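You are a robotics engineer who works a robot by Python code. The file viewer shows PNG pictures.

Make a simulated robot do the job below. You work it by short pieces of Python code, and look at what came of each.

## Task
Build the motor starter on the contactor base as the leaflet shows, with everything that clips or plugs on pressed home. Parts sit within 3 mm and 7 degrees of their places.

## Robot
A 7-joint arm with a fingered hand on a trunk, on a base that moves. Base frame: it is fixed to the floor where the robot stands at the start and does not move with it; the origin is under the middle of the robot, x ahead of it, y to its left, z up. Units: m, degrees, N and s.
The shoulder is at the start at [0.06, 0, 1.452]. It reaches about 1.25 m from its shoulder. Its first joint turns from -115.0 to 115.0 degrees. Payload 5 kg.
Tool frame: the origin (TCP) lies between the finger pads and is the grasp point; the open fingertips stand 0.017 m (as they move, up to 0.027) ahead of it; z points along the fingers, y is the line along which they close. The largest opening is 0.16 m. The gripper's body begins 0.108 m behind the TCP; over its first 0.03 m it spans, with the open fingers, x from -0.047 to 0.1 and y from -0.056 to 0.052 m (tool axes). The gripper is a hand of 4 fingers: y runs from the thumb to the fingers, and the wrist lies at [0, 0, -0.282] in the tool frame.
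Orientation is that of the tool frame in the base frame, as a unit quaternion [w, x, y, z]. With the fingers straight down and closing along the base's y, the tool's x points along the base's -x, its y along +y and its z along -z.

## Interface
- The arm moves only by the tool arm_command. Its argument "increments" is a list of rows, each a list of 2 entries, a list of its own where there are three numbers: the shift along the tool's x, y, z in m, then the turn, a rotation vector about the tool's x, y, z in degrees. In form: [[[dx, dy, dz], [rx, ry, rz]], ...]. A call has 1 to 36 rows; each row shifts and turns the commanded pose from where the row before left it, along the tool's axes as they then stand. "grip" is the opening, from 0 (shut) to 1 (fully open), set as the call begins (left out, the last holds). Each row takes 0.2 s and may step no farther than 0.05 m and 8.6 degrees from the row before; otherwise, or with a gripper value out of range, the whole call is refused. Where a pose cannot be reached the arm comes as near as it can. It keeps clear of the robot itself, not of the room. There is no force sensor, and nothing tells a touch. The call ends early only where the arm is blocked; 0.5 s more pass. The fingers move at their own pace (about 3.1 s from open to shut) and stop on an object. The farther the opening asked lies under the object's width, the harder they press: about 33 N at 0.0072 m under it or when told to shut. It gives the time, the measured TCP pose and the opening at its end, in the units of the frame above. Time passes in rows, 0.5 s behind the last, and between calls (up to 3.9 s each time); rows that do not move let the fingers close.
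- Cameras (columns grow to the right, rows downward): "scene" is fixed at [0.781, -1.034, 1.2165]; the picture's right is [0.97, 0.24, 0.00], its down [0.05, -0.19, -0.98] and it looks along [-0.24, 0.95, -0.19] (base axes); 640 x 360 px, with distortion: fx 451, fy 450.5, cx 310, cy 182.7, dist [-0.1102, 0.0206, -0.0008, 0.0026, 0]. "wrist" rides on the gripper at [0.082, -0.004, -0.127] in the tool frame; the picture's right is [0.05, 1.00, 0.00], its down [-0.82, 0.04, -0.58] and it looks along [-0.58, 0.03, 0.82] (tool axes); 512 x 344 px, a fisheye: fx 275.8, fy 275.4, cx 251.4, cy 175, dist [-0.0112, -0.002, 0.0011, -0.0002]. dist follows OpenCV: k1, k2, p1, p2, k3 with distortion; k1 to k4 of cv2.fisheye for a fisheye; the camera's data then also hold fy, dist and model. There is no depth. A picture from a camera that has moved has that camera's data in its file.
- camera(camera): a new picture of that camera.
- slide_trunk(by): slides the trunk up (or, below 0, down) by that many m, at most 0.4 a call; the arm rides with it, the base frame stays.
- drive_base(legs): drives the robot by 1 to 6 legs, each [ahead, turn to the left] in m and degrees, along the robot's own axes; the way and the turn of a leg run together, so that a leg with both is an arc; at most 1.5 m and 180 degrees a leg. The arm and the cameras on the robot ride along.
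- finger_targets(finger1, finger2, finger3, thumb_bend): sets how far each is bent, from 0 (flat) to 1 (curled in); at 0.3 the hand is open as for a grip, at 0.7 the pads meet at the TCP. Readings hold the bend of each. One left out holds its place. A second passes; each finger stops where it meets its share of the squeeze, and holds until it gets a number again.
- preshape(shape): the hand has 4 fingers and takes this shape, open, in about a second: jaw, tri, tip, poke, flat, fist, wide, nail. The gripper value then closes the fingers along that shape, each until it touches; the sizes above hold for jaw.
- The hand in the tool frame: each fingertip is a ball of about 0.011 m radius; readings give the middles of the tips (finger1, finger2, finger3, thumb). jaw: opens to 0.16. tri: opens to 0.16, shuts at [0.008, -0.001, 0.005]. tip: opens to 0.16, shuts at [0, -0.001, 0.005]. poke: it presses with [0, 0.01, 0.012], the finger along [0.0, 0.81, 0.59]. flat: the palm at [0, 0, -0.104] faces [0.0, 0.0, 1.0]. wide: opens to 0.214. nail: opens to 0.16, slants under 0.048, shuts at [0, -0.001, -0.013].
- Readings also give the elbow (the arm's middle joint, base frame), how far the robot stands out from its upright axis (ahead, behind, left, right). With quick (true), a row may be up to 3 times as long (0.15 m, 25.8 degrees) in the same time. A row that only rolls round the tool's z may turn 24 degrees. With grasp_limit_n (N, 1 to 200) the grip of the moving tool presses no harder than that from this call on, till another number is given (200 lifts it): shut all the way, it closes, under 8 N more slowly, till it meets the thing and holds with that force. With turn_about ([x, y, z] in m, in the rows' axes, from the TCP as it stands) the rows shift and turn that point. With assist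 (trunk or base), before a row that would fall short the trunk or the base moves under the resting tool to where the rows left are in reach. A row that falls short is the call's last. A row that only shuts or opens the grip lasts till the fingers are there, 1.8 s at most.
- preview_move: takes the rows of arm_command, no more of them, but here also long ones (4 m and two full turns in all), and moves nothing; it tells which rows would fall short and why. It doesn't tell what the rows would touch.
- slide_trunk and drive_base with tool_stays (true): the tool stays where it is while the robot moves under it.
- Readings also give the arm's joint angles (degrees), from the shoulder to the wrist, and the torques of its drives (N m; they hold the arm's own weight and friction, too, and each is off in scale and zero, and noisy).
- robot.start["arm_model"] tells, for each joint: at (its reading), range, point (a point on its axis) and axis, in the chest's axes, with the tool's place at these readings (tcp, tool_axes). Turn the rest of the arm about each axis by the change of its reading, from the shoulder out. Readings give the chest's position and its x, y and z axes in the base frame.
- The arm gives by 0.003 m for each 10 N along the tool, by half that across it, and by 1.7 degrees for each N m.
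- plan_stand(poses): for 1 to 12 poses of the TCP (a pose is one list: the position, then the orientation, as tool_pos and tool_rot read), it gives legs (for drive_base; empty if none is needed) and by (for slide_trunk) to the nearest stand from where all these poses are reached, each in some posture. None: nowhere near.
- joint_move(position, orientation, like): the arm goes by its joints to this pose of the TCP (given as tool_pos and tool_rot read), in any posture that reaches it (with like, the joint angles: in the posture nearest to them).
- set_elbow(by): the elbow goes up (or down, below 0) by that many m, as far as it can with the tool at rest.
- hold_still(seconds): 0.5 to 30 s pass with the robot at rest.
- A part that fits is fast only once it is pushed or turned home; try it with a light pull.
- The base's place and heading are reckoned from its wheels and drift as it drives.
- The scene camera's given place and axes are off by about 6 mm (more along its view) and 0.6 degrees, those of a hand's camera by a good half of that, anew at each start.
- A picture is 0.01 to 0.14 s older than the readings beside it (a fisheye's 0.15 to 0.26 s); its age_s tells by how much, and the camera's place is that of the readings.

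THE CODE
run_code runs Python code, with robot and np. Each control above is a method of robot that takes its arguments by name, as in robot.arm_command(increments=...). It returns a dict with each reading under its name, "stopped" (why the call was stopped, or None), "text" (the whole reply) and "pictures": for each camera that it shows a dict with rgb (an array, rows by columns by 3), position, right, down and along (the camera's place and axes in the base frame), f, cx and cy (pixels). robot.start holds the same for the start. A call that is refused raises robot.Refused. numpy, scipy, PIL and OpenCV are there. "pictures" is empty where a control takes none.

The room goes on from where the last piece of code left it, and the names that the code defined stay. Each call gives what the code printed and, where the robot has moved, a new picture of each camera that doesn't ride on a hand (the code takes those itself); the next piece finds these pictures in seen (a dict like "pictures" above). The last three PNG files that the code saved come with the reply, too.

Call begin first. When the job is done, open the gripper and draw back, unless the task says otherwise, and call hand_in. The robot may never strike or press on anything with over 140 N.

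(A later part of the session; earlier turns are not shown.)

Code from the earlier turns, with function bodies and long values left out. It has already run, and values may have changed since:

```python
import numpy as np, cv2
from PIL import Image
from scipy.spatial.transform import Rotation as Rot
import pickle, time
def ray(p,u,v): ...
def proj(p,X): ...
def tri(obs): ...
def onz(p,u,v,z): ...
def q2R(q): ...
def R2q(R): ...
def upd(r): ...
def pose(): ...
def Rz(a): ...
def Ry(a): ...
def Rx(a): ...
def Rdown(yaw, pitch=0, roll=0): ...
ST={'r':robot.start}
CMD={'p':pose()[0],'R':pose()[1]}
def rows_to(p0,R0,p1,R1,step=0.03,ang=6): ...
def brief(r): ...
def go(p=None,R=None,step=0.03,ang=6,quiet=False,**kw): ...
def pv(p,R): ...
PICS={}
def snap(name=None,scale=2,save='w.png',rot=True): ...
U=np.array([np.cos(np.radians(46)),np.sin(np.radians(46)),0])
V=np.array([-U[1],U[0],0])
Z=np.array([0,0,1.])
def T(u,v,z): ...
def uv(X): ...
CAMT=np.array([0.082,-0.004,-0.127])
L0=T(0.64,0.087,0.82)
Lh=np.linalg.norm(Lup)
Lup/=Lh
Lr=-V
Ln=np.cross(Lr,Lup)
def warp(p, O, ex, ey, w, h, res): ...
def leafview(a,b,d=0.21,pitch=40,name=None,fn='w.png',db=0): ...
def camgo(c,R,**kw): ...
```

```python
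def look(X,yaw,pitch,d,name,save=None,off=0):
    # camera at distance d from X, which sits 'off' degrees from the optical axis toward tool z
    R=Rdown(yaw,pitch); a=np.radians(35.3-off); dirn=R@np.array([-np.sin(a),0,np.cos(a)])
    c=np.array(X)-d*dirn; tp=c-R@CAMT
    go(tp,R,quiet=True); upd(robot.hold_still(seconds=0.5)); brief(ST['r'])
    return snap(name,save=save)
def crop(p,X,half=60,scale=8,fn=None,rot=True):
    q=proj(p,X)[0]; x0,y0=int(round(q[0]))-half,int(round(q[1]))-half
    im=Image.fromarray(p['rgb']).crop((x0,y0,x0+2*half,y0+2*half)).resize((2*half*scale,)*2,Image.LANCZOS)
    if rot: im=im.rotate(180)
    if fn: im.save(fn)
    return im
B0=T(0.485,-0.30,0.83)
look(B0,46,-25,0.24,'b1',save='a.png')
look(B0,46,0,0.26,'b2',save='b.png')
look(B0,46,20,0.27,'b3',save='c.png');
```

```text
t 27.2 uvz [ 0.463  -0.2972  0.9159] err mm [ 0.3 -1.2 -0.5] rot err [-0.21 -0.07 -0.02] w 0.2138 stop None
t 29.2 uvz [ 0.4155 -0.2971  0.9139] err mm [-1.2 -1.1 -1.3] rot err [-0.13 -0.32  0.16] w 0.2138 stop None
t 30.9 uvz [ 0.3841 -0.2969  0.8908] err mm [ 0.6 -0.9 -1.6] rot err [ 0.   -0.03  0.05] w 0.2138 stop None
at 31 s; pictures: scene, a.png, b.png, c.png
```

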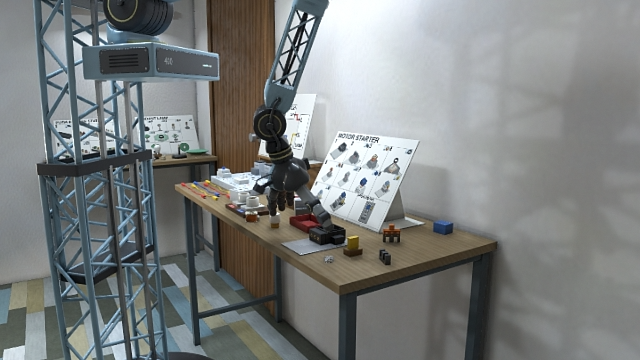

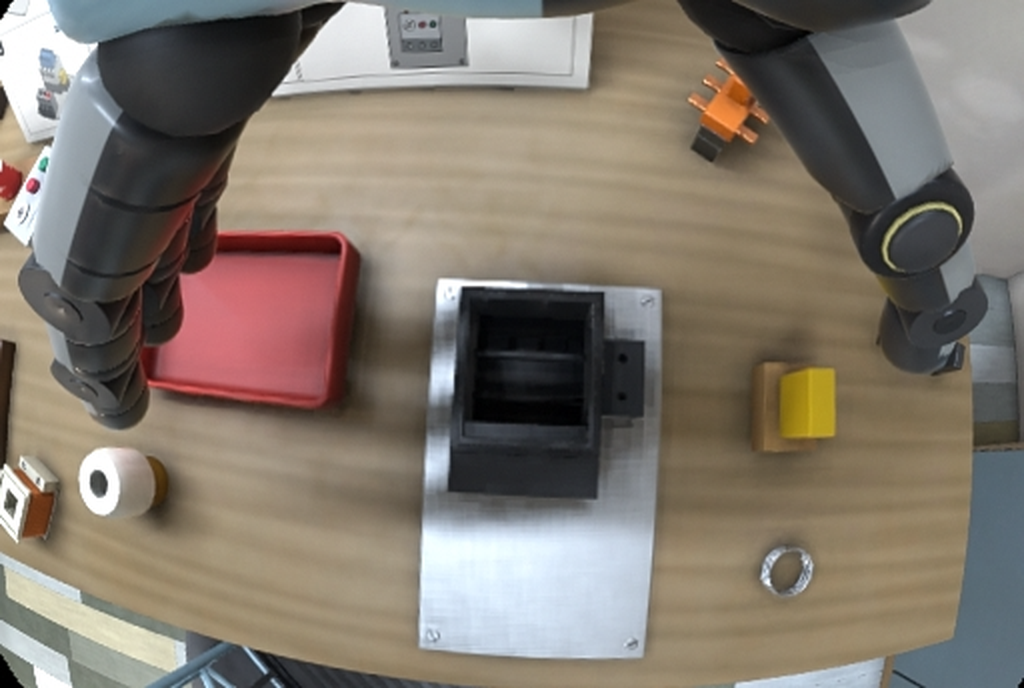

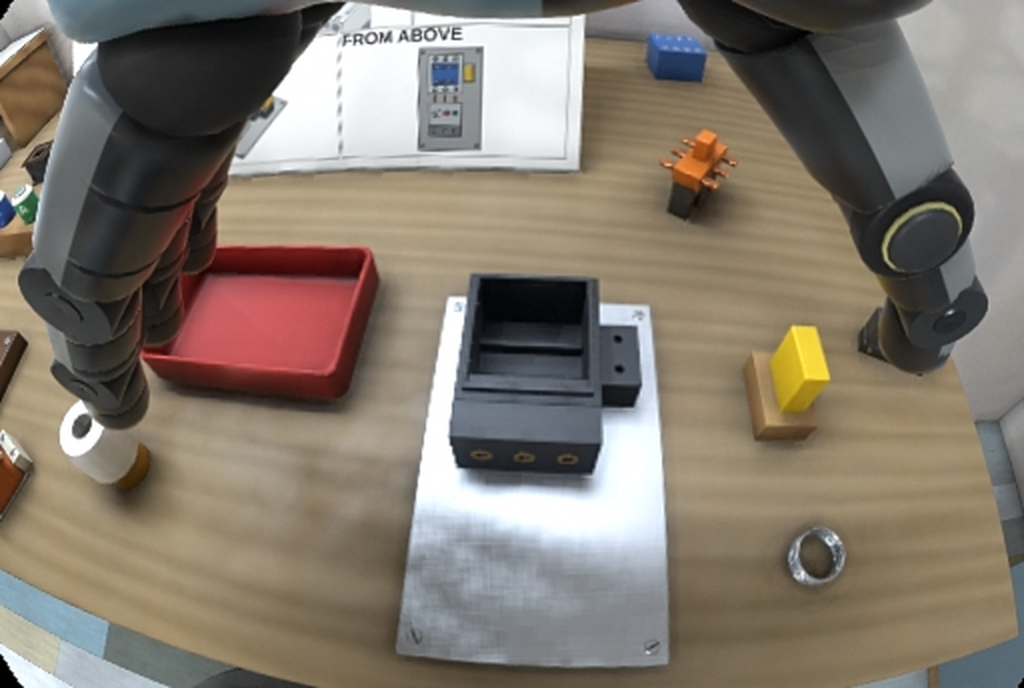

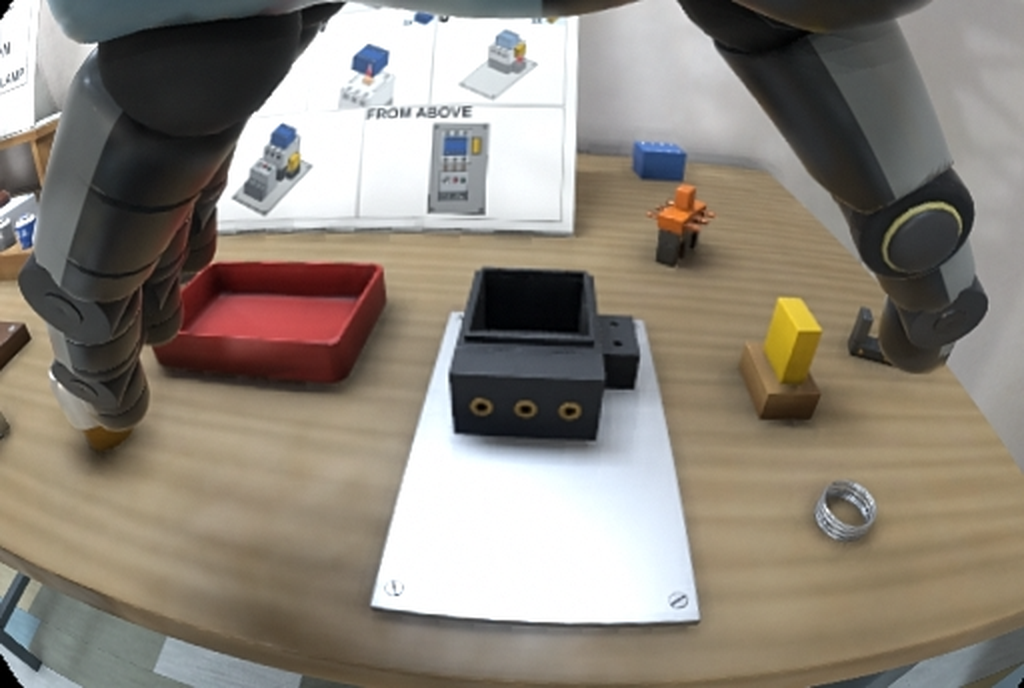

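```python
go(T(0.42,-0.3,0.96),Rdown(46,0))
B1=T(0.46,-0.30,0.83)
def sheet(names,fn,cols=2,scale=1):
    ims=[Image.fromarray(PICS[n]['rgb']).rotate(180).resize((512*scale,344*scale)) for n in names]
    rows=(len(ims)+cols-1)//cols
    S=Image.new('RGB',(512*scale*cols,344*scale*rows))
    for i,im in enumerate(ims): S.paste(im,((i%cols)*512*scale,(i//cols)*344*scale))
    S.save(fn)
names=[]
for i,(yaw,pitch,d,off) in enumerate([(90,-5,0.27,0),(136,-10,0.26,0),(136,0,0.26,15),(46,0,0.25,18),(0,-5,0.27,0),(-44,-15,0.26,0),(-44,0,0.26,15),(-90,-5,0.27,5),(-134,0,0.26,15)]):
    look(B1,yaw,pitch,d,'c%d'%i,off=off); names.append('c%d'%i)
sheet(names,'a.png',3)
print(ST['r']['text'])
```

```text
t 32.1 uvz [ 0.4197 -0.2999  0.9577] err mm [-0.3  0.1 -2.3] rot err [-0.15 -0.06  0.05] w 0.2138 stop None
t 34.7 uvz [ 0.4103 -0.3441  0.9282] err mm [ 0.2 -1.4 -1.3] rot err [-0.02 -0.21  0.09] w 0.2138 stop None
t 37.3 uvz [ 0.4559 -0.3524  0.9237] err mm [-0.1  0.  -2.1] rot err [-0.18  0.07 -0.23] w 0.2138 stop None
t 38.9 uvz [ 0.4569 -0.3103  0.9455] err mm [ 0.9 -2.1 -1.4] rot err [-0.15  0.06  0.21] w 0.2138 stop None
t 42.9 uvz [ 0.4683 -0.2981  0.9407] err mm [ 0.6 -2.1 -1. ] rot err [ 0.   0.  -0.1] w 0.2138 stop None
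t 45.4 uvz [ 0.4185 -0.2514  0.9292] err mm [ 1.2 -1.3 -0.3] rot err [ 0.19  0.03 -0.  ] w 0.2138 stop None
t 47.9 uvz [ 0.4647 -0.2569  0.9303] err mm [ 0.7 -0.8  0.3] rot err [ 0.02 -0.39  0.13] w 0.2138 stop None
t 49.3 uvz [ 0.464  -0.2928  0.9475] err mm [-0.  -1.   0.6] rot err [ 0.19 -0.17 -0.05] w 0.2138 stop None
t 51.9 uvz [ 0.4956 -0.274   0.9406] err mm [ 0.7 -2.2  0.2] rot err [ 0.13 -0.14  0.08] w 0.2138 stop None
t 54.6 uvz [ 0.4683 -0.3036  0.9481] err mm [0.1 0.4 1.2] rot err [-0.13 -0.32  0.16] w 0.2138 stop None
t: 54.6
tool_pos: [0.5437, 0.126, 0.9481]
tool_rot: [0.0, 0.92, 0.392, 0.003]
gripper_width: 0.2138
shape: wide
bend: [0.08, 0.08, 0.08, 0.0]
fingertips: [[0.0302, 0.1176, -0.0128], [-0.0002, 0.1181, -0.0124], [-0.0294, 0.1181, -0.0125], [0.0001, -0.1195, -0.0165]]
joint angles: [-17.6, 57.1, -3.5, 121.3, 66.8, 3.3, -7.1]
joint torques: [0.81, -40.55, -1.07, -1.58, -0.36, -0.12, -0.26]
elbow: [0.4815, 0.1316, 1.6879]
trunk travel left (down, up): [-0.807, 0.183]
robot x, y, heading: [0.0002, 0.0014, 0.3]
stands out: [0.669, 0.31, 0.35, 0.35]
chest position: [0.0006, -0.0002, 1.4533]
chest axes: [[1.0, 0.0, -0.0001], [0.0, 1.0, -0.0002], [0.0001, 0.0002, 1.0]]
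at 55 s; pictures: scene, a.png
```

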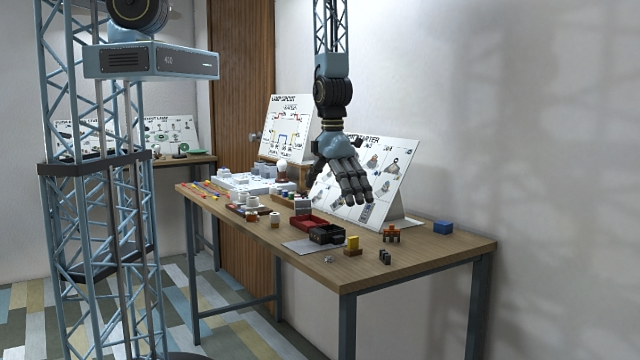

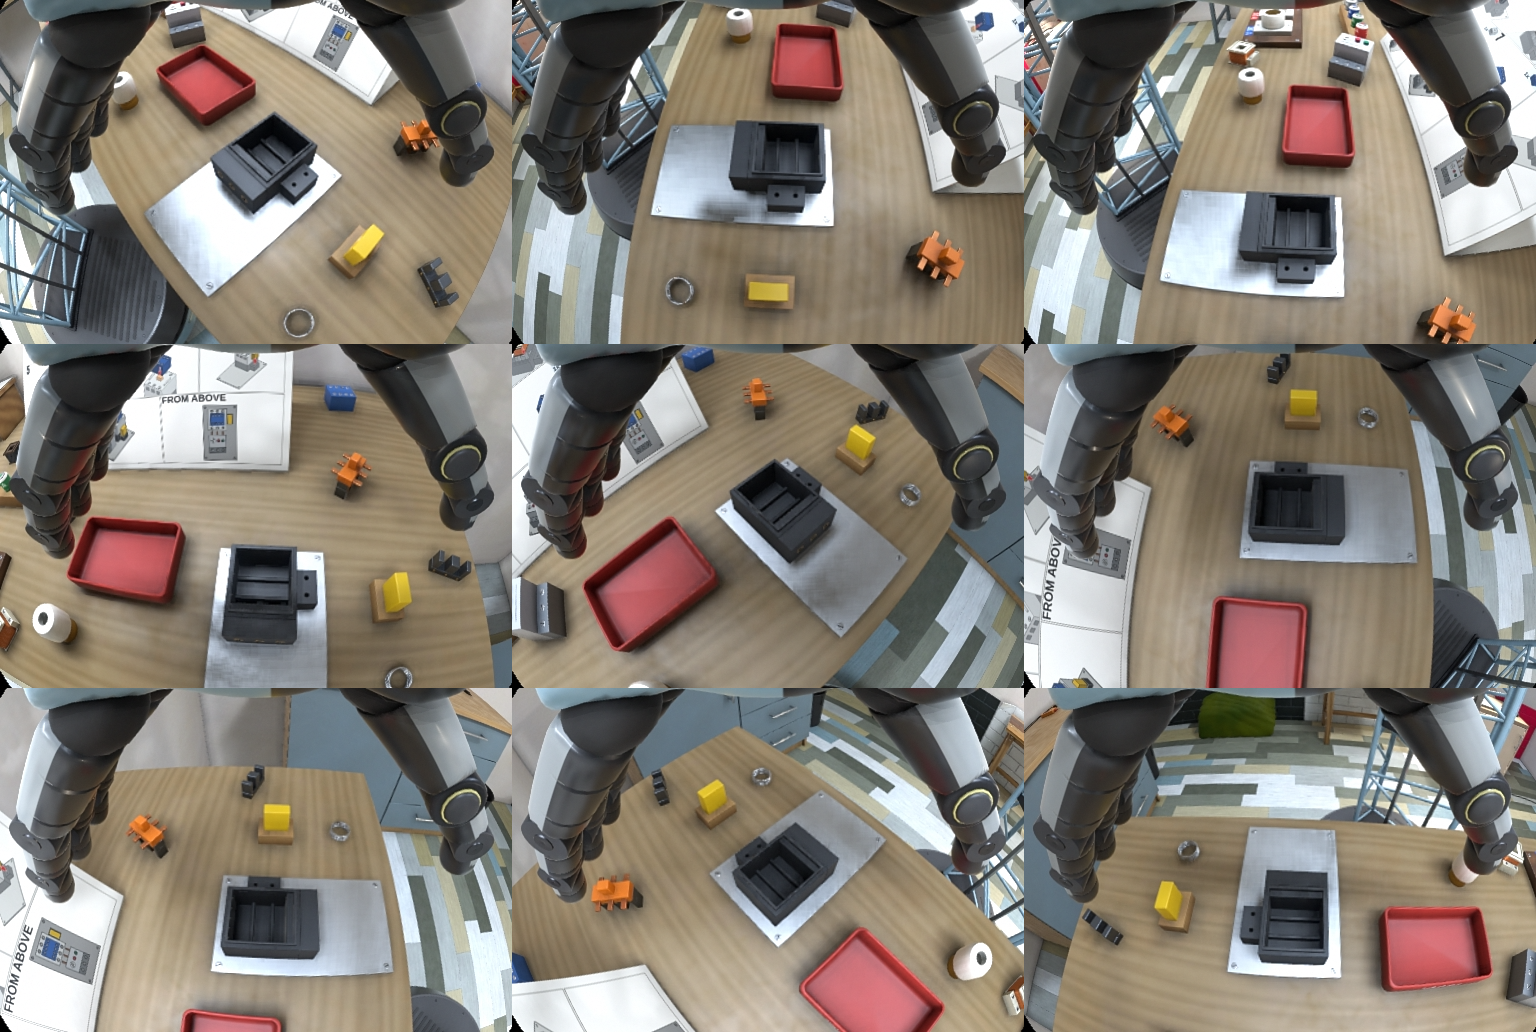

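```python
from scipy.optimize import least_squares
from scipy.ndimage import map_coordinates, gaussian_filter
def px(n,x,y,s=1): # from rotated display coords at scale s
    return (PICS[n],511-((x+0.5)/s-0.5),343-((y+0.5)/s-0.5))
pts={'FL':[px('c1',157,125),px('c5',1417-1024,562-344),px('c8',1335-1024,830-688),px('b1',419,648,2)],
'FR':[px('c1',140,215),px('c5',1409-1024,470-344),px('c8',1251-1024,828-688),px('b1',644,657,2)],
'BR':[px('c1',321,225),px('c5',1250-1024,461-344),px('c8',1228-1024,972-688),px('b1',662,289,2)],
'BL':[px('c1',320,129),px('c5',1241-1024,558-344),px('c8',1341-1024,978-688),px('b1',438,279,2)]}
for k,o in pts.items():
    X,e=tri(o); print(k,uv(X),e)
# nominal mount from readings
for n in ['b1','b2','c1','c5','c8']:
    p=PICS[n]; C=np.stack([p['right'],p['down'],p['along']],1)
    print(p['tR'].T@(p['position']-p['tp']), (p['tR'].T@C).T.ravel())
ims=[]
for n in ['b1','b2','c1','c2','c3','c5','c6','c7','c8']:
    ims.append(warp(PICS[n],T(0.56,-0.23,0.821),-V,-U,0.15,0.23,2000))
Image.fromarray(np.vstack([np.hstack(ims[:5]),np.hstack(ims[4:])])).save('a.png')
```

```text
FL [ 0.3406 -0.2553  0.8313] [0.0014, 0.0013, 0.0032, 0.0034]
FR [ 0.3408 -0.3549  0.8303] [0.002, 0.0039, 0.0037, 0.0037]
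BR [ 0.5085 -0.3555  0.8321] [0.0005, 0.0017, 0.0025, 0.0031]
BL [ 0.5094 -0.2554  0.8311] [0.003, 0.0038, 0.0026, 0.0025]
[ 0.0811 -0.0048 -0.1279] [ 0.0529  0.9986  0.0008 -0.8144  0.0436 -0.5786 -0.5778  0.0299  0.8156]
[ 0.0791 -0.0056 -0.1282] [ 0.0505  0.9987 -0.0011 -0.8155  0.0407 -0.5774 -0.5767  0.03    0.8164]
[ 0.0839 -0.004  -0.1274] [ 0.0509  0.9987  0.0008 -0.814   0.0419 -0.5793 -0.5785  0.0288  0.8152]
[ 0.081  -0.0039 -0.1278] [ 0.0521  0.9987 -0.0002 -0.8164  0.0426 -0.5758 -0.5749  0.0301  0.8176]
[ 0.083  -0.0021 -0.1271] [ 0.0507  0.9987  0.0008 -0.8152  0.0419 -0.5777 -0.577   0.0285  0.8162]
at 55 s; pictures: a.png
```

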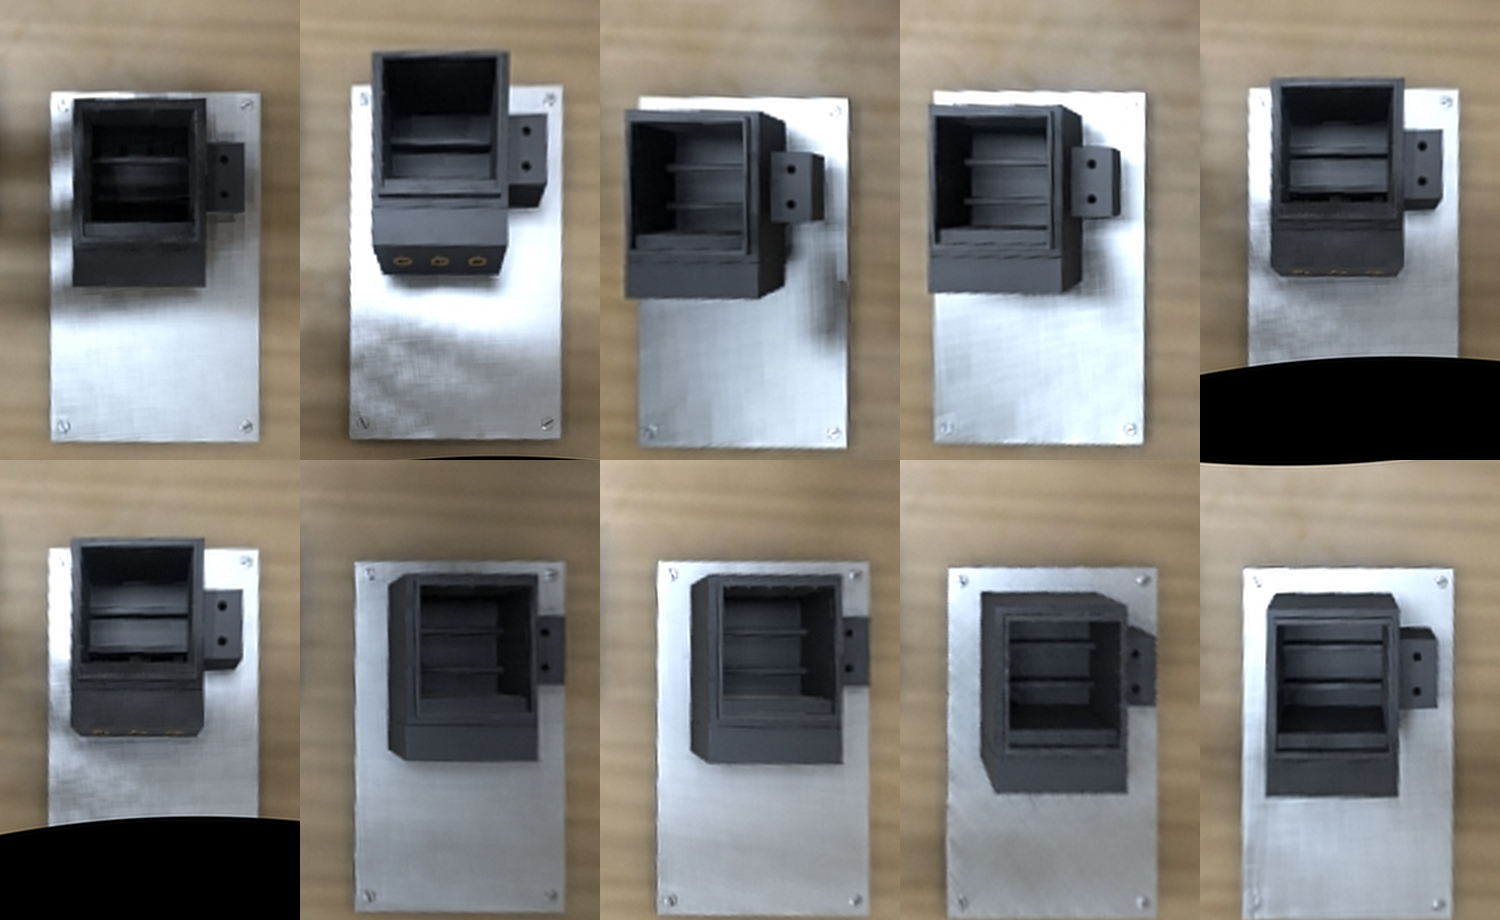

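```python
MOUNT=np.zeros(6)
def cal(p,m=None):
    m=MOUNT if m is None else m
    C=np.stack([p['right'],p['down'],p['along']],1)
    uu,_,vt=np.linalg.svd(C); C=uu@vt
    q=dict(p); C2=C@Rot.from_rotvec(m[3:]).as_matrix()
    q['position']=np.array(p['position'])+C@m[:3]; q['right'],q['down'],q['along']=C2.T
    return q
CN=['b1','b2','b3']+['c%d'%i for i in range(9)]
st=np.stack([PICS[n]['rgb'].astype(float) for n in CN+['ov2','ov3','ov4','L1','L2']])
g=st.mean(3); 
mask=(np.std(st[...,0]-st[...,2],0)<9)&(np.std(g,0)<32)
mask=cv2.dilate(cv2.morphologyEx(mask.astype(np.uint8),cv2.MORPH_OPEN,np.ones((7,7))),np.ones((15,15)))>0
WIDEMASK=mask
def samp(img,q):
    return np.stack([map_coordinates(img[...,c],[q[...,1],q[...,0]],order=1,mode='nearest') for c in range(3)],-1)
# plate edges by yellowness (wood) against neutral (plate)
def plate_pts(p,P,z,rng=0.008):
    img=gaussian_filter(p['rgb'].astype(float),(0.6,0.6,0)); out=[]
    for i in range(4):
        a,b=P[i],P[(i+1)%4]; t=(b-a)/np.linalg.norm(b-a); n=np.cross(t,Z)
        if n@(a-P.mean(0))<0: n=-n
        for s_ in np.linspace(0.06,0.94,14):
            X=a+(b-a)*s_; ds=np.linspace(-rng,rng,81); q=proj(p,X+ds[:,None]*n)
            if q[:,0].min()<3 or q[:,0].max()>508 or q[:,1].min()<3 or q[:,1].max()>340: continue
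            if WIDEMASK[q[:,1].astype(int),q[:,0].astype(int)].any(): continue
            c=samp(img,q); bl=c[:,2]
            gr=-np.gradient(bl); k=np.argmax(gr[5:-5])+5
            if gr[k]<1.5 or (c[-1,0]-c[-1,2])<20 or bl[max(k-12,0)]<120: continue
            w=np.maximum(gr[max(k-8,0):k+9]-0.5*gr[k],0); kk=(w*np.arange(max(k-8,0),max(k-8,0)+len(w))).sum()/w.sum()
            out.append((i,proj(p,X+np.interp(kk,np.arange(81),ds)*n)[0]))
    return out
def plateP(x):
    c=T(x[0],x[1],x[2]); R=Rz(x[3]); eu,ev=R@U,R@V
    return np.array([c-eu*x[4]/2+ev*x[5]/2,c-eu*x[4]/2-ev*x[5]/2,c+eu*x[4]/2-ev*x[5]/2,c+eu*x[4]/2+ev*x[5]/2])
xp=np.array([0.425,-0.305,0.831,0,0.169,0.1]); 
for it in range(3):
    E={n:plate_pts(cal(PICS[n]),plateP(xp),xp[2],0.008 if it==0 else 0.005) for n in CN}
    def res(x,full=False):
        P=plateP(x[:6]); o=[]
        for n in CN:
            p=cal(PICS[n],x[6:12]); rr=[]
            for i,q in E[n]:
                a,b=P[i],P[(i+1)%4]; c,d=ray(p,*q); nn=np.cross(a-c,b-c); nn/=np.linalg.norm(nn)
                rr.append(d@nn*275)
            o.append(np.array(rr))
        return o if full else np.concatenate(o+[x[6:9]/0.003*0.5,x[9:12]/0.006*0.5])
    so=least_squares(res,np.r_[xp,MOUNT],loss='soft_l1',f_scale=0.4,x_scale=[1e-3]*3+[0.1]+[1e-3]*8)
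    xp=so.x[:6]; MOUNT=so.x[6:]
    print(xp,MOUNT*1000)
for n,rr in zip(CN,res(so.x,True)):
    ii=np.array([e[0] for e in E[n]])
    print(n,len(rr),[round(float(np.median(rr[ii==i])),2) if (ii==i).any() else None for i in range(4)],round(rr.std(),2))
```

```text
[ 0.423  -0.3055  0.8234 -0.2023  0.1772  0.1057] [ 1.3937 -3.3562 -6.8679 -2.9848  3.2661  1.8978]
[ 0.4229 -0.3055  0.8238 -0.216   0.1771  0.1057] [ 1.8036 -3.1476 -7.3492 -3.0101  1.8763  1.0707]
[ 0.4229 -0.3055  0.8238 -0.2072  0.1772  0.1057] [ 1.8237 -3.1199 -7.3901 -2.9071  1.8576  0.8638]
b1 48 [0.21, -0.03, -0.15, 0.2] 0.28
b2 43 [-0.2, 0.44, 0.77, -0.04] 0.36
b3 32 [1.69, 0.29, -1.25, -0.72] 0.8
c0 38 [-0.03, 0.15, 0.2, -0.16] 0.21
c1 39 [1.11, -0.33, -1.37, 0.03] 0.98
c2 36 [-0.85, -0.6, 1.09, 0.36] 0.57
c3 23 [None, -1.26, -0.95, 0.82] 1.01
c4 39 [0.12, 0.33, 0.03, 0.45] 0.2
c5 40 [-0.48, 0.28, 0.34, -0.45] 0.51
c6 53 [0.26, 0.65, 0.1, 0.03] 0.35
c7 51 [-0.04, -0.84, -0.05, 1.34] 0.77
c8 48 [-0.38, 0.2, 0.41, -0.31] 0.38
at 55 s; pictures: none, as the robot has not moved
```

```python
def rep(n=4,sec=1.0):
    p0=None
    for i in range(n):
        upd(robot.hold_still(seconds=sec)); p=snap(None,save=None)
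        g=p['rgb'].mean(2).astype(np.float32)[130:300,180:330]
        if p0 is None: p0=g
        sh=cv2.phaseCorrelate(p0.copy(),g.copy(),cv2.createHanningWindow(g.shape[::-1],cv2.CV_32F))[0]
        print(ST['r']['t'],uv(p['tp']-CMD['p'])*1000,uv(p['position']-(CMD['p']+CMD['R']@CAMT))*1000,p['along'],np.round(sh,2),ST['r']['joint angles'])
rep(4)
go(T(0.47,-0.3,0.95),Rdown(-44)); rep(5,0.5)
```

```text
55.6 [0.0474 0.3524 1.2489] [ 0.3417 -1.0529  1.8489] [-0.3745 -0.434  -0.8194] [ 0. -0.] [-17.6, 57.1, -3.5, 121.3, 66.8, 3.3, -7.1]
56.6 [0.0474 0.3524 1.2489] [ 0.3417 -1.0529  1.8489] [-0.3745 -0.434  -0.8193] [-0.01 -0.04] [-17.6, 57.1, -3.5, 121.3, 66.8, 3.3, -7.1]
57.6 [0.0474 0.3524 1.2489] [ 0.3417 -1.0529  1.8489] [-0.3745 -0.434  -0.8194] [-0.02 -0.03] [-17.6, 57.1, -3.5, 121.3, 66.8, 3.3, -7.1]
58.6 [0.0474 0.3524 1.2489] [ 0.3417 -1.0529  1.8489] [-0.3745 -0.434  -0.8194] [-0.   -0.01] [-17.6, 57.1, -3.5, 121.3, 66.8, 3.3, -7.1]
t 62.1 uvz [ 0.4703 -0.3011  0.9488] err mm [ 0.3 -1.1 -1.2] rot err [0.  0.  0.1] w 0.2138 stop None
62.6 [ 0.2003 -1.3478 -1.1   ] [ 0.2339 -2.6561 -0.7   ] [ 0.4345 -0.3777 -0.8176] [-0.  0.] [-15.5, 56.8, -0.7, 121.3, 19.8, 2.0, -50.7]
63.1 [ 0.2027 -1.2064 -1.    ] [ 0.2364 -2.5147 -0.7   ] [ 0.4344 -0.3779 -0.8176] [ 0.17 -0.12] [-15.5, 56.8, -0.7, 121.3, 19.8, 2.0, -50.7]
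63.6 [ 0.2027 -1.2064 -1.1   ] [ 0.2364 -2.5147 -0.7   ] [ 0.4344 -0.3779 -0.8176] [ 0.24 -0.13] [-15.5, 56.8, -0.7, 121.3, 19.8, 1.9, -50.7]
64.1 [ 0.2722 -1.2783 -1.1   ] [ 0.3058 -2.5866 -0.7   ] [ 0.4344 -0.3779 -0.8176] [ 0.21 -0.13] [-15.5, 56.8, -0.7, 121.3, 19.8, 2.0, -50.7]
64.6 [ 0.2027 -1.2064 -1.1   ] [ 0.2364 -2.5147 -0.7   ] [ 0.4344 -0.3779 -0.8176] [ 0.23 -0.15] [-15.5, 56.8, -0.7, 121.3, 19.8, 1.9, -50.7]
at 65 s; pictures: scene
```

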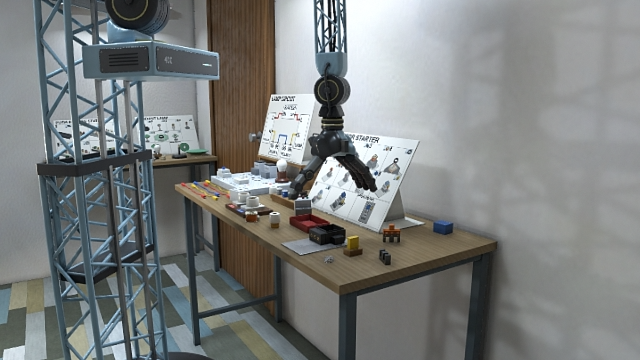

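```python
def lookpose(X,yaw,pitch,d,off=0):
    R=Rdown(yaw,pitch); a=np.radians(35.3-off); dirn=R@np.array([-np.sin(a),0,np.cos(a)])
    return np.array(X)-d*dirn-R@CAMT,R
for n,a in zip(['b1','b2','b3'],[(46,-25,0.24),(46,0,0.26),(46,20,0.27)]): PICS[n]['cp'],PICS[n]['cR']=lookpose(B0,*a)
for i,a in enumerate([(90,-5,0.27,0),(136,-10,0.26,0),(136,0,0.26,15),(46,0,0.25,18),(0,-5,0.27,0),(-44,-15,0.26,0),(-44,0,0.26,15),(-90,-5,0.27,5),(-134,0,0.26,15)]):
    PICS['c%d'%i]['cp'],PICS['c%d'%i]['cR']=lookpose(B1,*a)
Cs=[PICS[n]['tR'].T@np.stack([PICS[n]['right'],PICS[n]['down'],PICS[n]['along']],1) for n in PICS]
CM=Rot.from_matrix(np.array(Cs)).mean().as_matrix(); 
CT=np.mean([PICS[n]['tR'].T@(PICS[n]['position']-PICS[n]['tp']) for n in PICS],0); print(CM.T,CT, np.std([PICS[n]['tR'].T@(PICS[n]['position']-PICS[n]['tp']) for n in PICS],0))
def toolposes(p):
    C=np.stack([p['right'],p['down'],p['along']],1); uu,_,vt=np.linalg.svd(C); Rc=uu@vt@CM.T
    return [(np.array(p['position'])-Rc@CAMT,Rc),(p['tp'],p['tR']),(p['cp'],p['cR'])]
def mix(p,wp,wr):
    tps=toolposes(p); t=sum(w*x[0] for w,x in zip(wp,tps)); R=Rot.from_matrix(np.array([x[1] for x in tps])).mean(weights=np.array(wr)+1e-9).as_matrix()
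    q=dict(p); q['position']=t+R@CAMT; q['right'],q['down'],q['along']=(R@CM).T; return q
for wp,wr in [((1,0,0),)*2,((0,1,0),)*2,((0,0,1),)*2,((.5,.5,0),)*2,((1/3,1/3,1/3),)*2,((.25,.25,.5),)*2,((0,0,1),(.5,.5,0)),((.5,.5,0),(0,0,1))]:
    PP={n:mix(PICS[n],wp,wr) for n in CN}
    RAY={n:np.array([ (lambda p,d: np.array([d@p['right'],d@p['down'],d@p['along']]))(PP[n],ray(PP[n],*q)[1]) for i,q in E[n]]) for n in CN}
    II={n:np.array([e[0] for e in E[n]]) for n in CN}
    def res(x,full=False):
        P=plateP(x[:6]); o=[]
        for n in CN:
            p=cal(PP[n],x[6:12]); c=p['position']; N=np.cross(P-c,np.roll(P,-1,0)-c); N/=np.linalg.norm(N,axis=1)[:,None]
            D=RAY[n]@np.array([p['right'],p['down'],p['along']]); o.append((D*N[II[n]]).sum(1)*275)
        return o if full else np.concatenate(o+[x[6:9]/0.003*0.5,x[9:12]/0.006*0.5])
    so=least_squares(res,np.r_[xp,MOUNT],x_scale=[1e-3]*3+[0.1]+[1e-3]*8)
    print(np.round(wp,2),np.round(wr,2),round(np.concatenate(res(so.x,True)).std(),3),so.x[:6],so.x[6:]*1000)
```

```text
[[ 0.0516  0.9987  0.0001]
 [-0.8152  0.0422 -0.5776]
 [-0.5768  0.0297  0.8163]] [ 0.0815 -0.0045 -0.1277] [0.0012 0.0012 0.0007]
[1 0 0] [1 0 0] 0.605 [ 0.4228 -0.3055  0.8232 -0.1811  0.1772  0.1057] [ 1.972  -2.9714 -6.977  -1.4605  1.3006  0.4719]
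[0 1 0] [0 1 0] 0.596 [ 0.4226 -0.3044  0.8238 -1.3092  0.1735  0.1035] [ 0.065  -0.9829 -2.1346  4.2694  2.4266 23.4384]
[0 0 1] [0 0 1] 0.454 [ 0.4218 -0.3036  0.8249 -0.5072  0.1747  0.1043] [-0.7632 -2.2786 -4.7714 -0.8112  7.8411  8.8112]
[0.5 0.5 0. ] [0.5 0.5 0. ] 0.404 [ 0.4227 -0.3049  0.8235 -0.742   0.1752  0.1046] [ 1.0336 -1.9457 -4.3949  1.5084  1.8031 11.8746]
[0.33 0.33 0.33] [0.33 0.33 0.33] 0.38 [ 0.4224 -0.3045  0.824  -0.6634  0.175   0.1045] [ 0.4294 -2.0537 -4.5044  0.7558  3.8319 10.8524]
[0.25 0.25 0.5 ] [0.25 0.25 0.5 ] 0.384 [ 0.4223 -0.3043  0.8242 -0.6243  0.1749  0.1044] [ 0.1292 -2.109  -4.5652  0.3714  4.8404 10.3417]
[0 0 1] [0.5 0.5 0. ] 0.433 [ 0.4222 -0.3037  0.8246 -0.4467  0.1743  0.1041] [ 0.2225 -2.8453 -4.0757 -2.9274  4.2033  6.4453]
[0.5 0.5 0. ] [0 0 1] 0.48 [ 0.4223 -0.3048  0.8238 -0.7987  0.1756  0.1048] [ 0.0411 -1.3625 -5.1394  3.6423  5.4612 14.1732]
at 65 s; pictures: none, as the robot has not moved
```

```python
def rays_cam(p,q):
    q=np.atleast_2d(q); x=(q[:,0]-p['cx'])/p['f']; y=(q[:,1]-p['cy'])/p['fy']; td=np.hypot(x,y); k=p['dist']; t=td.copy()
    for _ in range(12): t=td/(1+k[0]*t**2+k[1]*t**4+k[2]*t**6+k[3]*t**8)
    s=np.sin(t)/np.maximum(td,1e-9); return np.stack([x*s,y*s,np.cos(t)],1)
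def Cm(p): return np.stack([p['right'],p['down'],p['along']],1)
def base_mix(p):
    if 'cp' in p: return mix(p,(1/3,)*3,(1/3,)*3)
    p2=dict(p); p2['cp'],p2['cR']=p['tp'],p['tR']; return mix(p2,(.5,.5,0),(.5,.5,0))
MOUNT=np.array([0.43,-2.05,-4.5,0.76,3.8,10.8])/1000
AN=CN+['ov2','ov3','ov4','L1','L2','L3','L4']
sift=cv2.SIFT_create(contrastThreshold=0.015,enable_precise_upscale=True)
FE={}
for n in AN:
    g=cv2.cvtColor(PICS[n]['rgb'],cv2.COLOR_RGB2GRAY)
    kp,de=sift.detectAndCompute(g,(~WIDEMASK).astype(np.uint8)*255)
    ok=[i for i,k in enumerate(kp) if k.size<12]
    de=de[ok]; de=np.sqrt(de/de.sum(1,keepdims=True))
    FE[n]=(rays_cam(PICS[n],np.array([kp[i].pt for i in ok])),de)
BM={n:base_mix(PICS[n]) for n in AN}
M=[]
for i,a in enumerate(AN):
    for b in AN[i+1:]:
        pa,pb=cal(BM[a]),cal(BM[b]); da=FE[a][0]@Cm(pa).T; db=FE[b][0]@Cm(pb).T
        D=2-2*FE[a][1]@FE[b][1].T; j=np.argsort(D,1)[:,:2]; ii=np.arange(len(D))
        ok=(D[ii,j[:,0]]<0.6*D[ii,j[:,1]])&(np.argmin(D,0)[j[:,0]]==ii)
        t=pb['position']-pa['position']; t/=np.linalg.norm(t)
        A,B=da[ok],db[j[ok,0]]; e=(np.cross(t,A)*B).sum(1)/np.sqrt((np.cross(t,A)**2).sum(1)+(np.cross(t,B)**2).sum(1))*275
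        g=np.abs(e)<3
        if g.sum()>=8: M.append((a,b,FE[a][0][ok][g],FE[b][0][j[ok,0]][g]))
print(len(M),sum(len(m[2]) for m in M))
def vp(n,x):
    k=AN.index(n); p=cal(BM[n],x[6:12]); d=x[12+6*k:18+6*k]; C=Cm(p); 
    piv=p['position']+0.1*p['along']; Rr=Rot.from_rotvec(d[3:]).as_matrix()
    return piv+Rr@(p['position']-piv)+d[:3],Rr@C
def res(x):
    VP={n:vp(n,x) for n in AN}; o=[]
    for a,b,A,B in M:
        t=VP[b][0]-VP[a][0]; t/=np.linalg.norm(t); A=A@VP[a][1].T; B=B@VP[b][1].T; ca=np.cross(t,A); cb=np.cross(t,B)
        e=(ca*B).sum(1)/np.sqrt((ca**2).sum(1)+(cb**2).sum(1))*275/0.4
        o.append(e/np.sqrt(1+e**2/4)**0.75)
    P=plateP(x[:6])
    for n in CN:
        c,C=VP[n]; N=np.cross(P-c,np.roll(P,-1,0)-c); N/=np.linalg.norm(N,axis=1)[:,None]
        o.append(((RAY[n]@C.T)*N[II[n]]).sum(1)*275/0.8)
    d=x[12:].reshape(-1,6)
    return np.concatenate(o+[(d[:,:3]/0.0006).ravel(),(d[:,3:]/0.002).ravel(),x[6:9]/0.003,x[9:12]/0.006])
t0=time.time()
so=least_squares(res,np.r_[xp,MOUNT,np.zeros(6*len(AN))],x_scale=np.r_[[1e-3]*3,0.1,[1e-3]*(8+6*len(AN))],max_nfev=15)
print(time.time()-t0,so.x[:6],so.x[6:12]*1000, np.sqrt(np.diag(np.linalg.inv(so.jac.T@so.jac)))[:12]*1000)
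print(so.x[12:].reshape(-1,6).std(0)*1000)
XBA=so.x.copy()
```

```text
92 2505
109.69741320610046 [ 0.4227 -0.3045  0.825  -0.4491  0.1739  0.1039] [ 0.7523 -2.1661 -3.6862 -0.2634  3.0884  6.3753] [ 0.2233  0.2116  0.6552 75.9278  0.2782  0.1822  0.2052  0.3519  0.4198
  0.6632  0.7303  0.892 ]
[0.3504 0.3962 0.2855 1.161  1.2168 1.0126]
at 65 s; pictures: none, as the robot has not moved
```

```python
from PIL import ImageDraw
MOUNT=XBA[6:12].copy()
CP={}
for n in AN:
    c,C=vp(n,XBA); q=dict(PICS[n]); q['position']=c; q['right'],q['down'],q['along']=C.T; CP[n]=q
def snap(name=None,scale=2,save=None,rot=True):
    r=robot.camera(camera='wrist'); p=r['pictures']['wrist']
    p['tp'],p['tR']=pose(); p['cp'],p['cR']=CMD['p'].copy(),CMD['R'].copy(); p['tips']=np.array(ST['r']['fingertips']); p['w']=ST['r']['gripper_width']
    m=base_mix(p); q=cal(m); q['R']=Cm(m)@CM.T; q['t']=m['position']-q['R']@CAMT
    if name: PICS[name]=p; CP[name]=q
    if save:
        im=Image.fromarray(p['rgb']); im=im.resize((512*scale,344*scale),Image.LANCZOS)
        if rot: im=im.rotate(180)
        im.save(save)
    return q
class View:
    # virtual pinhole view looking at X, upright; span = metres across at X
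    def __init__(s,p,X,span=0.12,N=720,gamma=1.0,up=None,gain=1.0):
        s.p=p=CP[p] if isinstance(p,str) else p; s.N=N; s.o=np.array(p['position']); d=np.array(X)-s.o; L=np.linalg.norm(d); s.a=d/L
        up=np.array(p['down']) if (up is None and p.get('model')=='fisheye') else (Z if up is None else up)
        s.r=np.cross(s.a,up); s.r/=np.linalg.norm(s.r); s.d=np.cross(s.a,s.r); s.f=N*L/span
        xs,ys=np.meshgrid(np.arange(N)-N/2,np.arange(N)-N/2)
        P=s.o+s.a+xs[...,None]/s.f*s.r+ys[...,None]/s.f*s.d
        q=proj(p,P.reshape(-1,3)).reshape(N,N,2).astype(np.float32)
        im=cv2.remap(p['rgb'].astype(np.float32),q[...,0],q[...,1],cv2.INTER_LANCZOS4)
        s.im=Image.fromarray((255*np.clip(gain*im/255,0,1)**gamma).astype(np.uint8)); s.dr=ImageDraw.Draw(s.im)
    def pr(s,X):
        X=np.atleast_2d(X)-s.o; return np.stack([X@s.r,X@s.d],1)/(X@s.a)[:,None]*s.f+s.N/2
    def ray(s,x,y):
        d=s.a+(x-s.N/2)/s.f*s.r+(y-s.N/2)/s.f*s.d; return s.o,d/np.linalg.norm(d)
    def obs(s,x,y):
        o,d=s.ray(x,y); return (s.p,)+tuple(proj(s.p,o+d*0.2)[0])
    def onz(s,x,y,z):
        o,d=s.ray(x,y); return o+d*(z-o[2])/d[2]
    def line(s,a,b,c=(255,0,0)):
        q=s.pr(np.array([a,b])); s.dr.line([tuple(q[0]),tuple(q[1])],fill=c,width=1)
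    def dot(s,X,c=(255,0,0),r=2):
        for q in s.pr(X): s.dr.ellipse([q[0]-r,q[1]-r,q[0]+r,q[1]+r],fill=c)
def tile(vs,fn,cols=2):
    ims=[v.im if hasattr(v,'im') and isinstance(v,View) else v for v in vs]; w,h=ims[0].size; rows=(len(ims)+cols-1)//cols
    S=Image.new('RGB',(w*cols,h*rows))
    for i,im in enumerate(ims): S.paste(im,((i%cols)*w,(i//cols)*h))
    S.save(fn)
VS={n:View(n,T(0.47,-0.303,0.845),0.125,gamma=0.7,gain=1.6) for n in ['b2','b3','c1','c5','c8','c3']}
tile([VS['b2'],VS['b3']],'a.png'); tile([VS['c1'],VS['c5']],'b.png'); tile([VS['c8'],VS['c3']],'c.png')
```

```text
at 65 s; pictures: a.png, b.png, c.png
```

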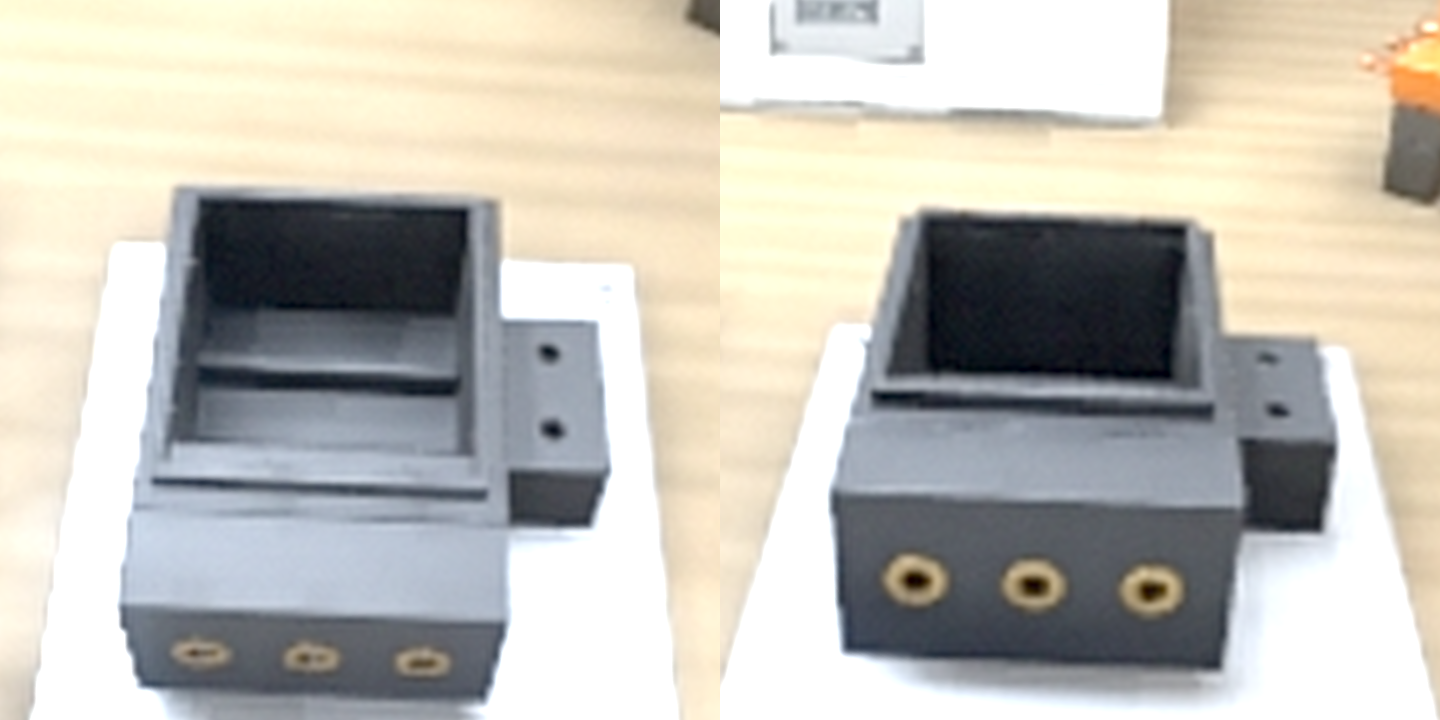

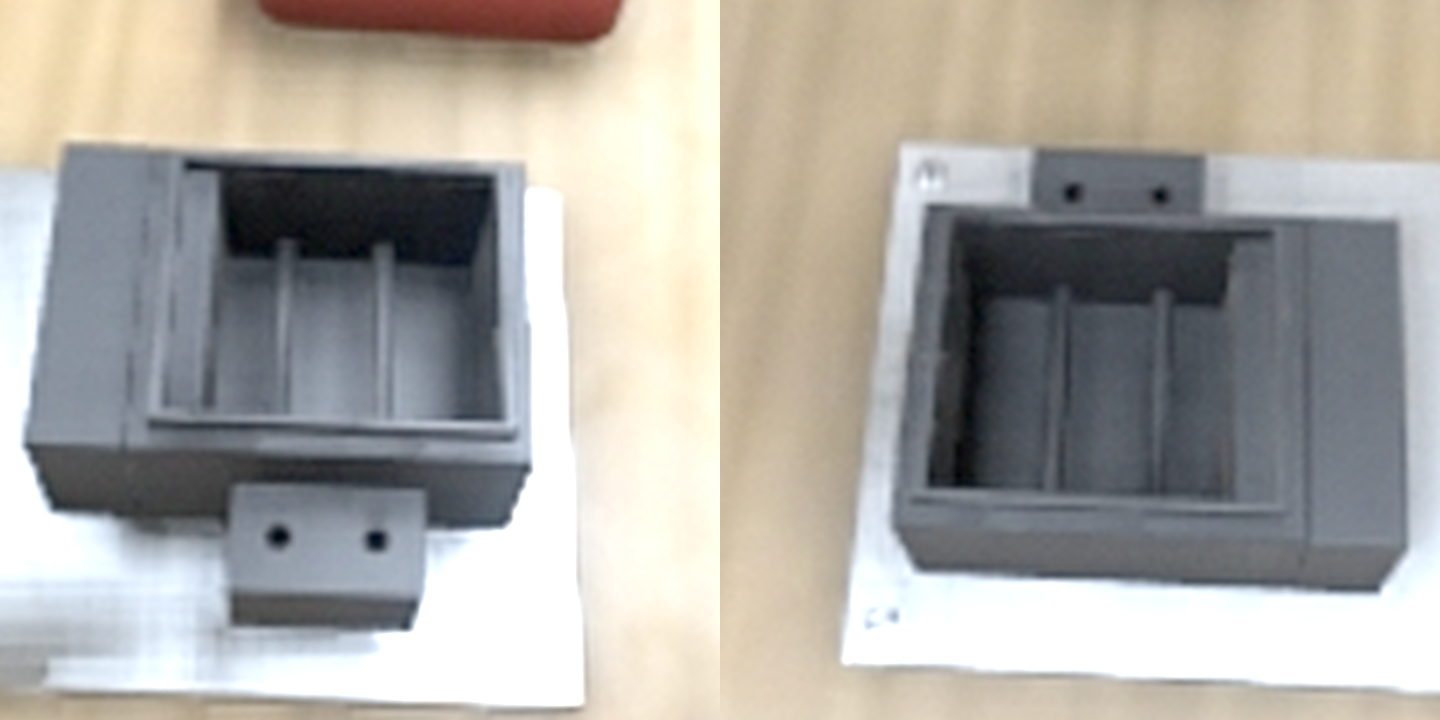

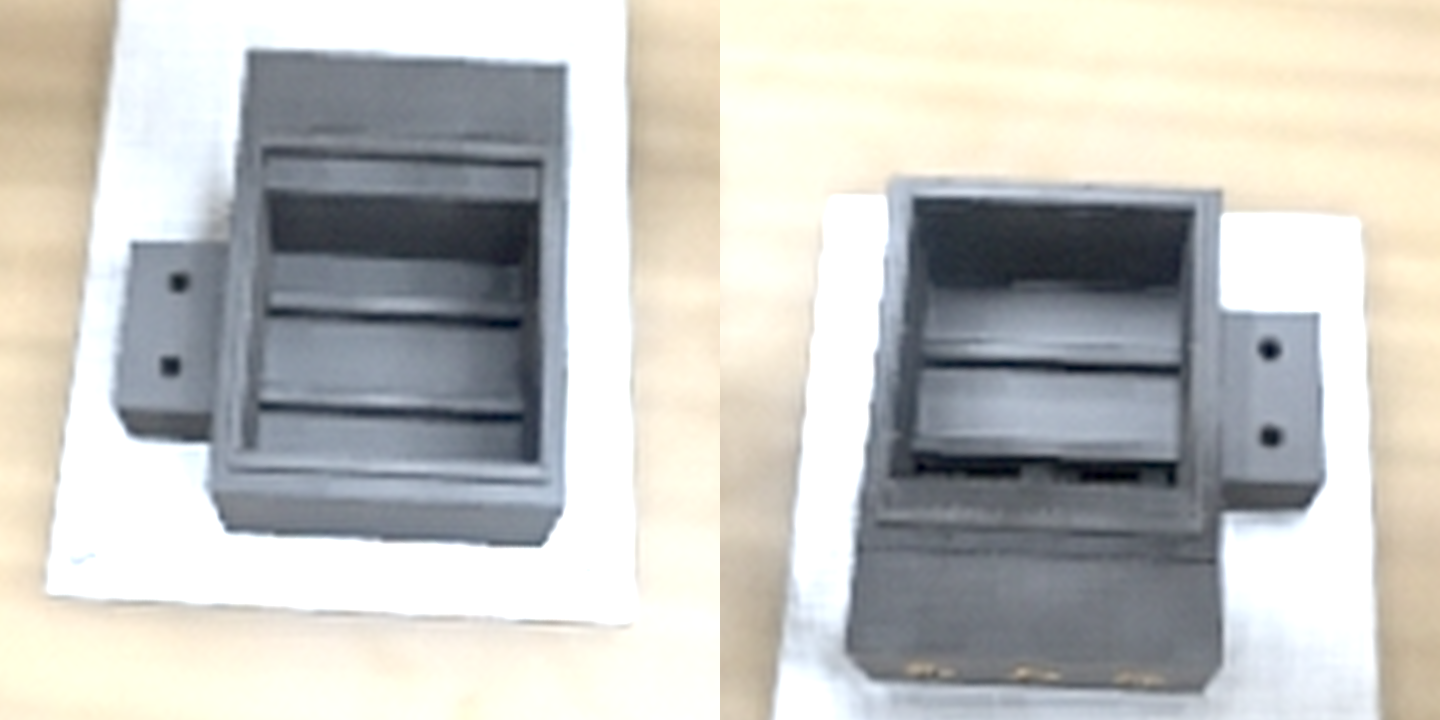

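```python
def TR(name,**o):
    X,e=tri([VS[k].obs(x%720,y%720) for k,(x,y) in o.items()]); print(name,np.round(uv(X)*1000,1),np.round(np.array(e)*1000,1)); return X
h1=TR('hole back',b2=(549,352),b3=(1268,357),c1=(376,539),c5=(1072,192),c8=(170,366),c3=(1269,349))
h2=TR('hole front',b2=(552,428),b3=(1277,410),c1=(278,536),c5=(1160,194),c8=(179,282),c3=(1270,436))
TR('top FL',b2=(120,603),b3=(833,490),c1=(64,144),c5=(1408,545),c8=(567,65),c3=(847,650))
TR('top FR',b2=(507,621),b3=(1244,508),c1=(24,443),c5=(1397,221),c8=(248,49),c3=(1224,668))
TR('top BR',b2=(500,200),b3=(1214,232),c1=(531,464),c5=(925,205),c8=(209,490),c3=(1222,190))
TR('top BL',b2=(174,187),b3=(902,218),c1=(525,163),c5=(893,524),c8=(563,507),c3=(889,177))
TR('bot FL',b2=(140,685),b3=(843,651),c5=(1380,590))
TR('bot FR',b2=(487,701),b3=(1223,668),c1=(50,511))
TR('sock1',b2=(201,653),b3=(916,580))
TR('sock2',b2=(311,657),b3=(1033,585))
TR('sock3',b2=(422,662),b3=(1151,590))
TR('rim FR',b2=(487,483),b3=(1213,402),c1=(150,419),c8=(252,139))
TR('rim FL',b2=(154,470),b3=(873,388),c5=(1284,505),c8=(553,149))
TR('rim BR',c1=(516,430),c8=(226,466),b3=(1197,218))
TR('rim BL',c5=(912,497),c8=(546,477),b3=(919,209))
TR('rimin BR',c1=(503,420),c8=(241,452),b2=(470,208),c3=(1195,209))
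TR('rimin BL',c1=(496,177),c8=(539,463),b2=(198,198),c3=(916,197),c5=(927,488))
TR('sockbox FR',b2=(610,470),b3=(1336,441),c1=(226,595),c5=(1205,156),c8=(131,241),c3=(1326,483))
TR('sockbox BR',b2=(598,323),b3=(1315,338),c1=(421,598),c5=(1034,150),c8=(115,408),c3=(1318,314))
for zz in [0.829,0.832,0.835]:
    print(zz,[np.round(uv(VS[k].onz(x%720,y,zz))[0]*1000,1) for k,x,y in [('c1',384,330),('c5',1058,390),('b2',330,368),('c8',390,400),('c3',1050,350)]],[np.round(uv(VS[k].onz(x%720,y,zz))[0]*1000,1) for k,x,y in [('c1',284,330),('c5',1161,390),('c8',390,305),('c3',1050,447)]])
```

```text
hole back [ 472.9 -335.9  845.4] [0.1 0.2 0.1 0.1 0.2 0.1]
hole front [ 457.  -335.8  845.4] [0.2 0.3 0.  0.2 0.2 0.1]
top FL [ 417.  -268.8  857. ] [0.4 0.3 0.2 0.1 0.4 0.1]
top FR [ 416.4 -325.7  856.8] [0.5 0.3 0.3 0.3 0.4 0.5]
top BR [ 497.5 -326.5  856.7] [0.5 0.5 0.4 0.4 0.6 0.4]
top BL [ 497.9 -269.1  856.9] [0.3 0.3 0.6 0.2 0.5 0.2]
bot FL [ 416.5 -269.   826.8] [0.4 0.2 0.2]
bot FR [ 416.3 -325.6  826.1] [0.1 0.3 0.2]
sock1 [ 416.7 -280.   840.9] [0.1 0.1]
sock2 [ 416.8 -297.   840.7] [0.1 0.1]
sock3 [ 416.6 -314.   840.8] [0.1 0.1]
rim FR [ 436.5 -322.7  860.8] [0.5 0.4 0.  0.4]
rim FL [ 436.5 -272.3  861.4] [0.3 0.7 0.9 0.8]
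rim BR [ 494.2 -323.1  861.1] [0.4 0.2 0.3]
rim BL [ 494.2 -272.7  860.6] [0.4 0.3 0.2]
rimin BR [ 492.  -321.1  860.9] [0.3 0.2 0.1 0.4]
rimin BL [ 492.2 -274.1  860.7] [0.4 0.5 0.3 0.4 0.1]
sockbox FR [ 449.2 -345.   844.7] [0.5 0.2 0.7 0.5 0.2 0.1]
sockbox BR [ 480.4 -345.   844.5] [0.3 0.3 0.2 0.2 0.4 0.2]
0.829 [np.float64(475.2), np.float64(474.5), np.float64(479.2), np.float64(471.8), np.float64(478.0)] [np.float64(456.4), np.float64(455.5), np.float64(453.0), np.float64(459.1)]
0.832 [np.float64(475.0), np.float64(474.3), np.float64(477.1), np.float64(472.8), np.float64(476.8)] [np.float64(456.4), np.float64(455.6), np.float64(454.2), np.float64(458.1)]
0.835 [np.float64(474.8), np.float64(474.1), np.float64(475.0), np.float64(473.8), np.float64(475.6)] [np.float64(456.5), np.float64(455.6), np.float64(455.4), np.float64(457.2)]
at 65 s; pictures: none, as the robot has not moved
```

```python
X1=T(0.49,-0.50,0.835)
go(T(0.47,-0.40,0.97),Rdown(-44))
look(X1,-44,0,0.215,'k0',off=10)
look(X1,20,0,0.215,'k1',off=10)
look(X1,46,-15,0.20,'k2',off=5)
look(X1,110,-5,0.215,'k3',off=5)
look(X1,30,20,0.25,'k4',off=0)
VS={n:View(n,X1,0.08,N=500,gamma=0.7,gain=1.3) for n in ['k0','k1','k2','k3','k4']}
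tile(list(VS.values()),'a.png',3)
sheet(['k0','k1','k2','k3','k4'],'b.png',3)
```

```text
t 66.0 uvz [ 0.4718 -0.4019  0.9698] err mm [ 1.8 -1.9 -0.2] rot err [ 0.04 -0.11 -0.05] w 0.2138 stop None
t 67.8 uvz [ 0.4943 -0.4905  0.9019] err mm [ 0.3 -0.3 -0.5] rot err [ 0.04 -0.11 -0.05] w 0.2138 stop None
t 70.9 uvz [ 0.4828 -0.4931  0.9012] err mm [-0.  -1.  -1.2] rot err [-0.16 -0.03  0.04] w 0.2138 stop None
t 72.8 uvz [ 0.4847 -0.4966  0.8842] err mm [ 1.1 -0.6  0.2] rot err [ 0.11 -0.32 -0.07] w 0.2138 stop None
t 75.9 uvz [ 0.478  -0.5185  0.8962] err mm [ 0.9 -1.1  0.5] rot err [ 0.23 -0.19  0.14] w 0.2138 stop None
t 79.7 uvz [ 0.4096 -0.4743  0.8846] err mm [ 0.3 -1.6 -1.4] rot err [-0.01  0.23  0.12] w 0.2138 stop None
at 80 s; pictures: scene, a.png, b.png
```

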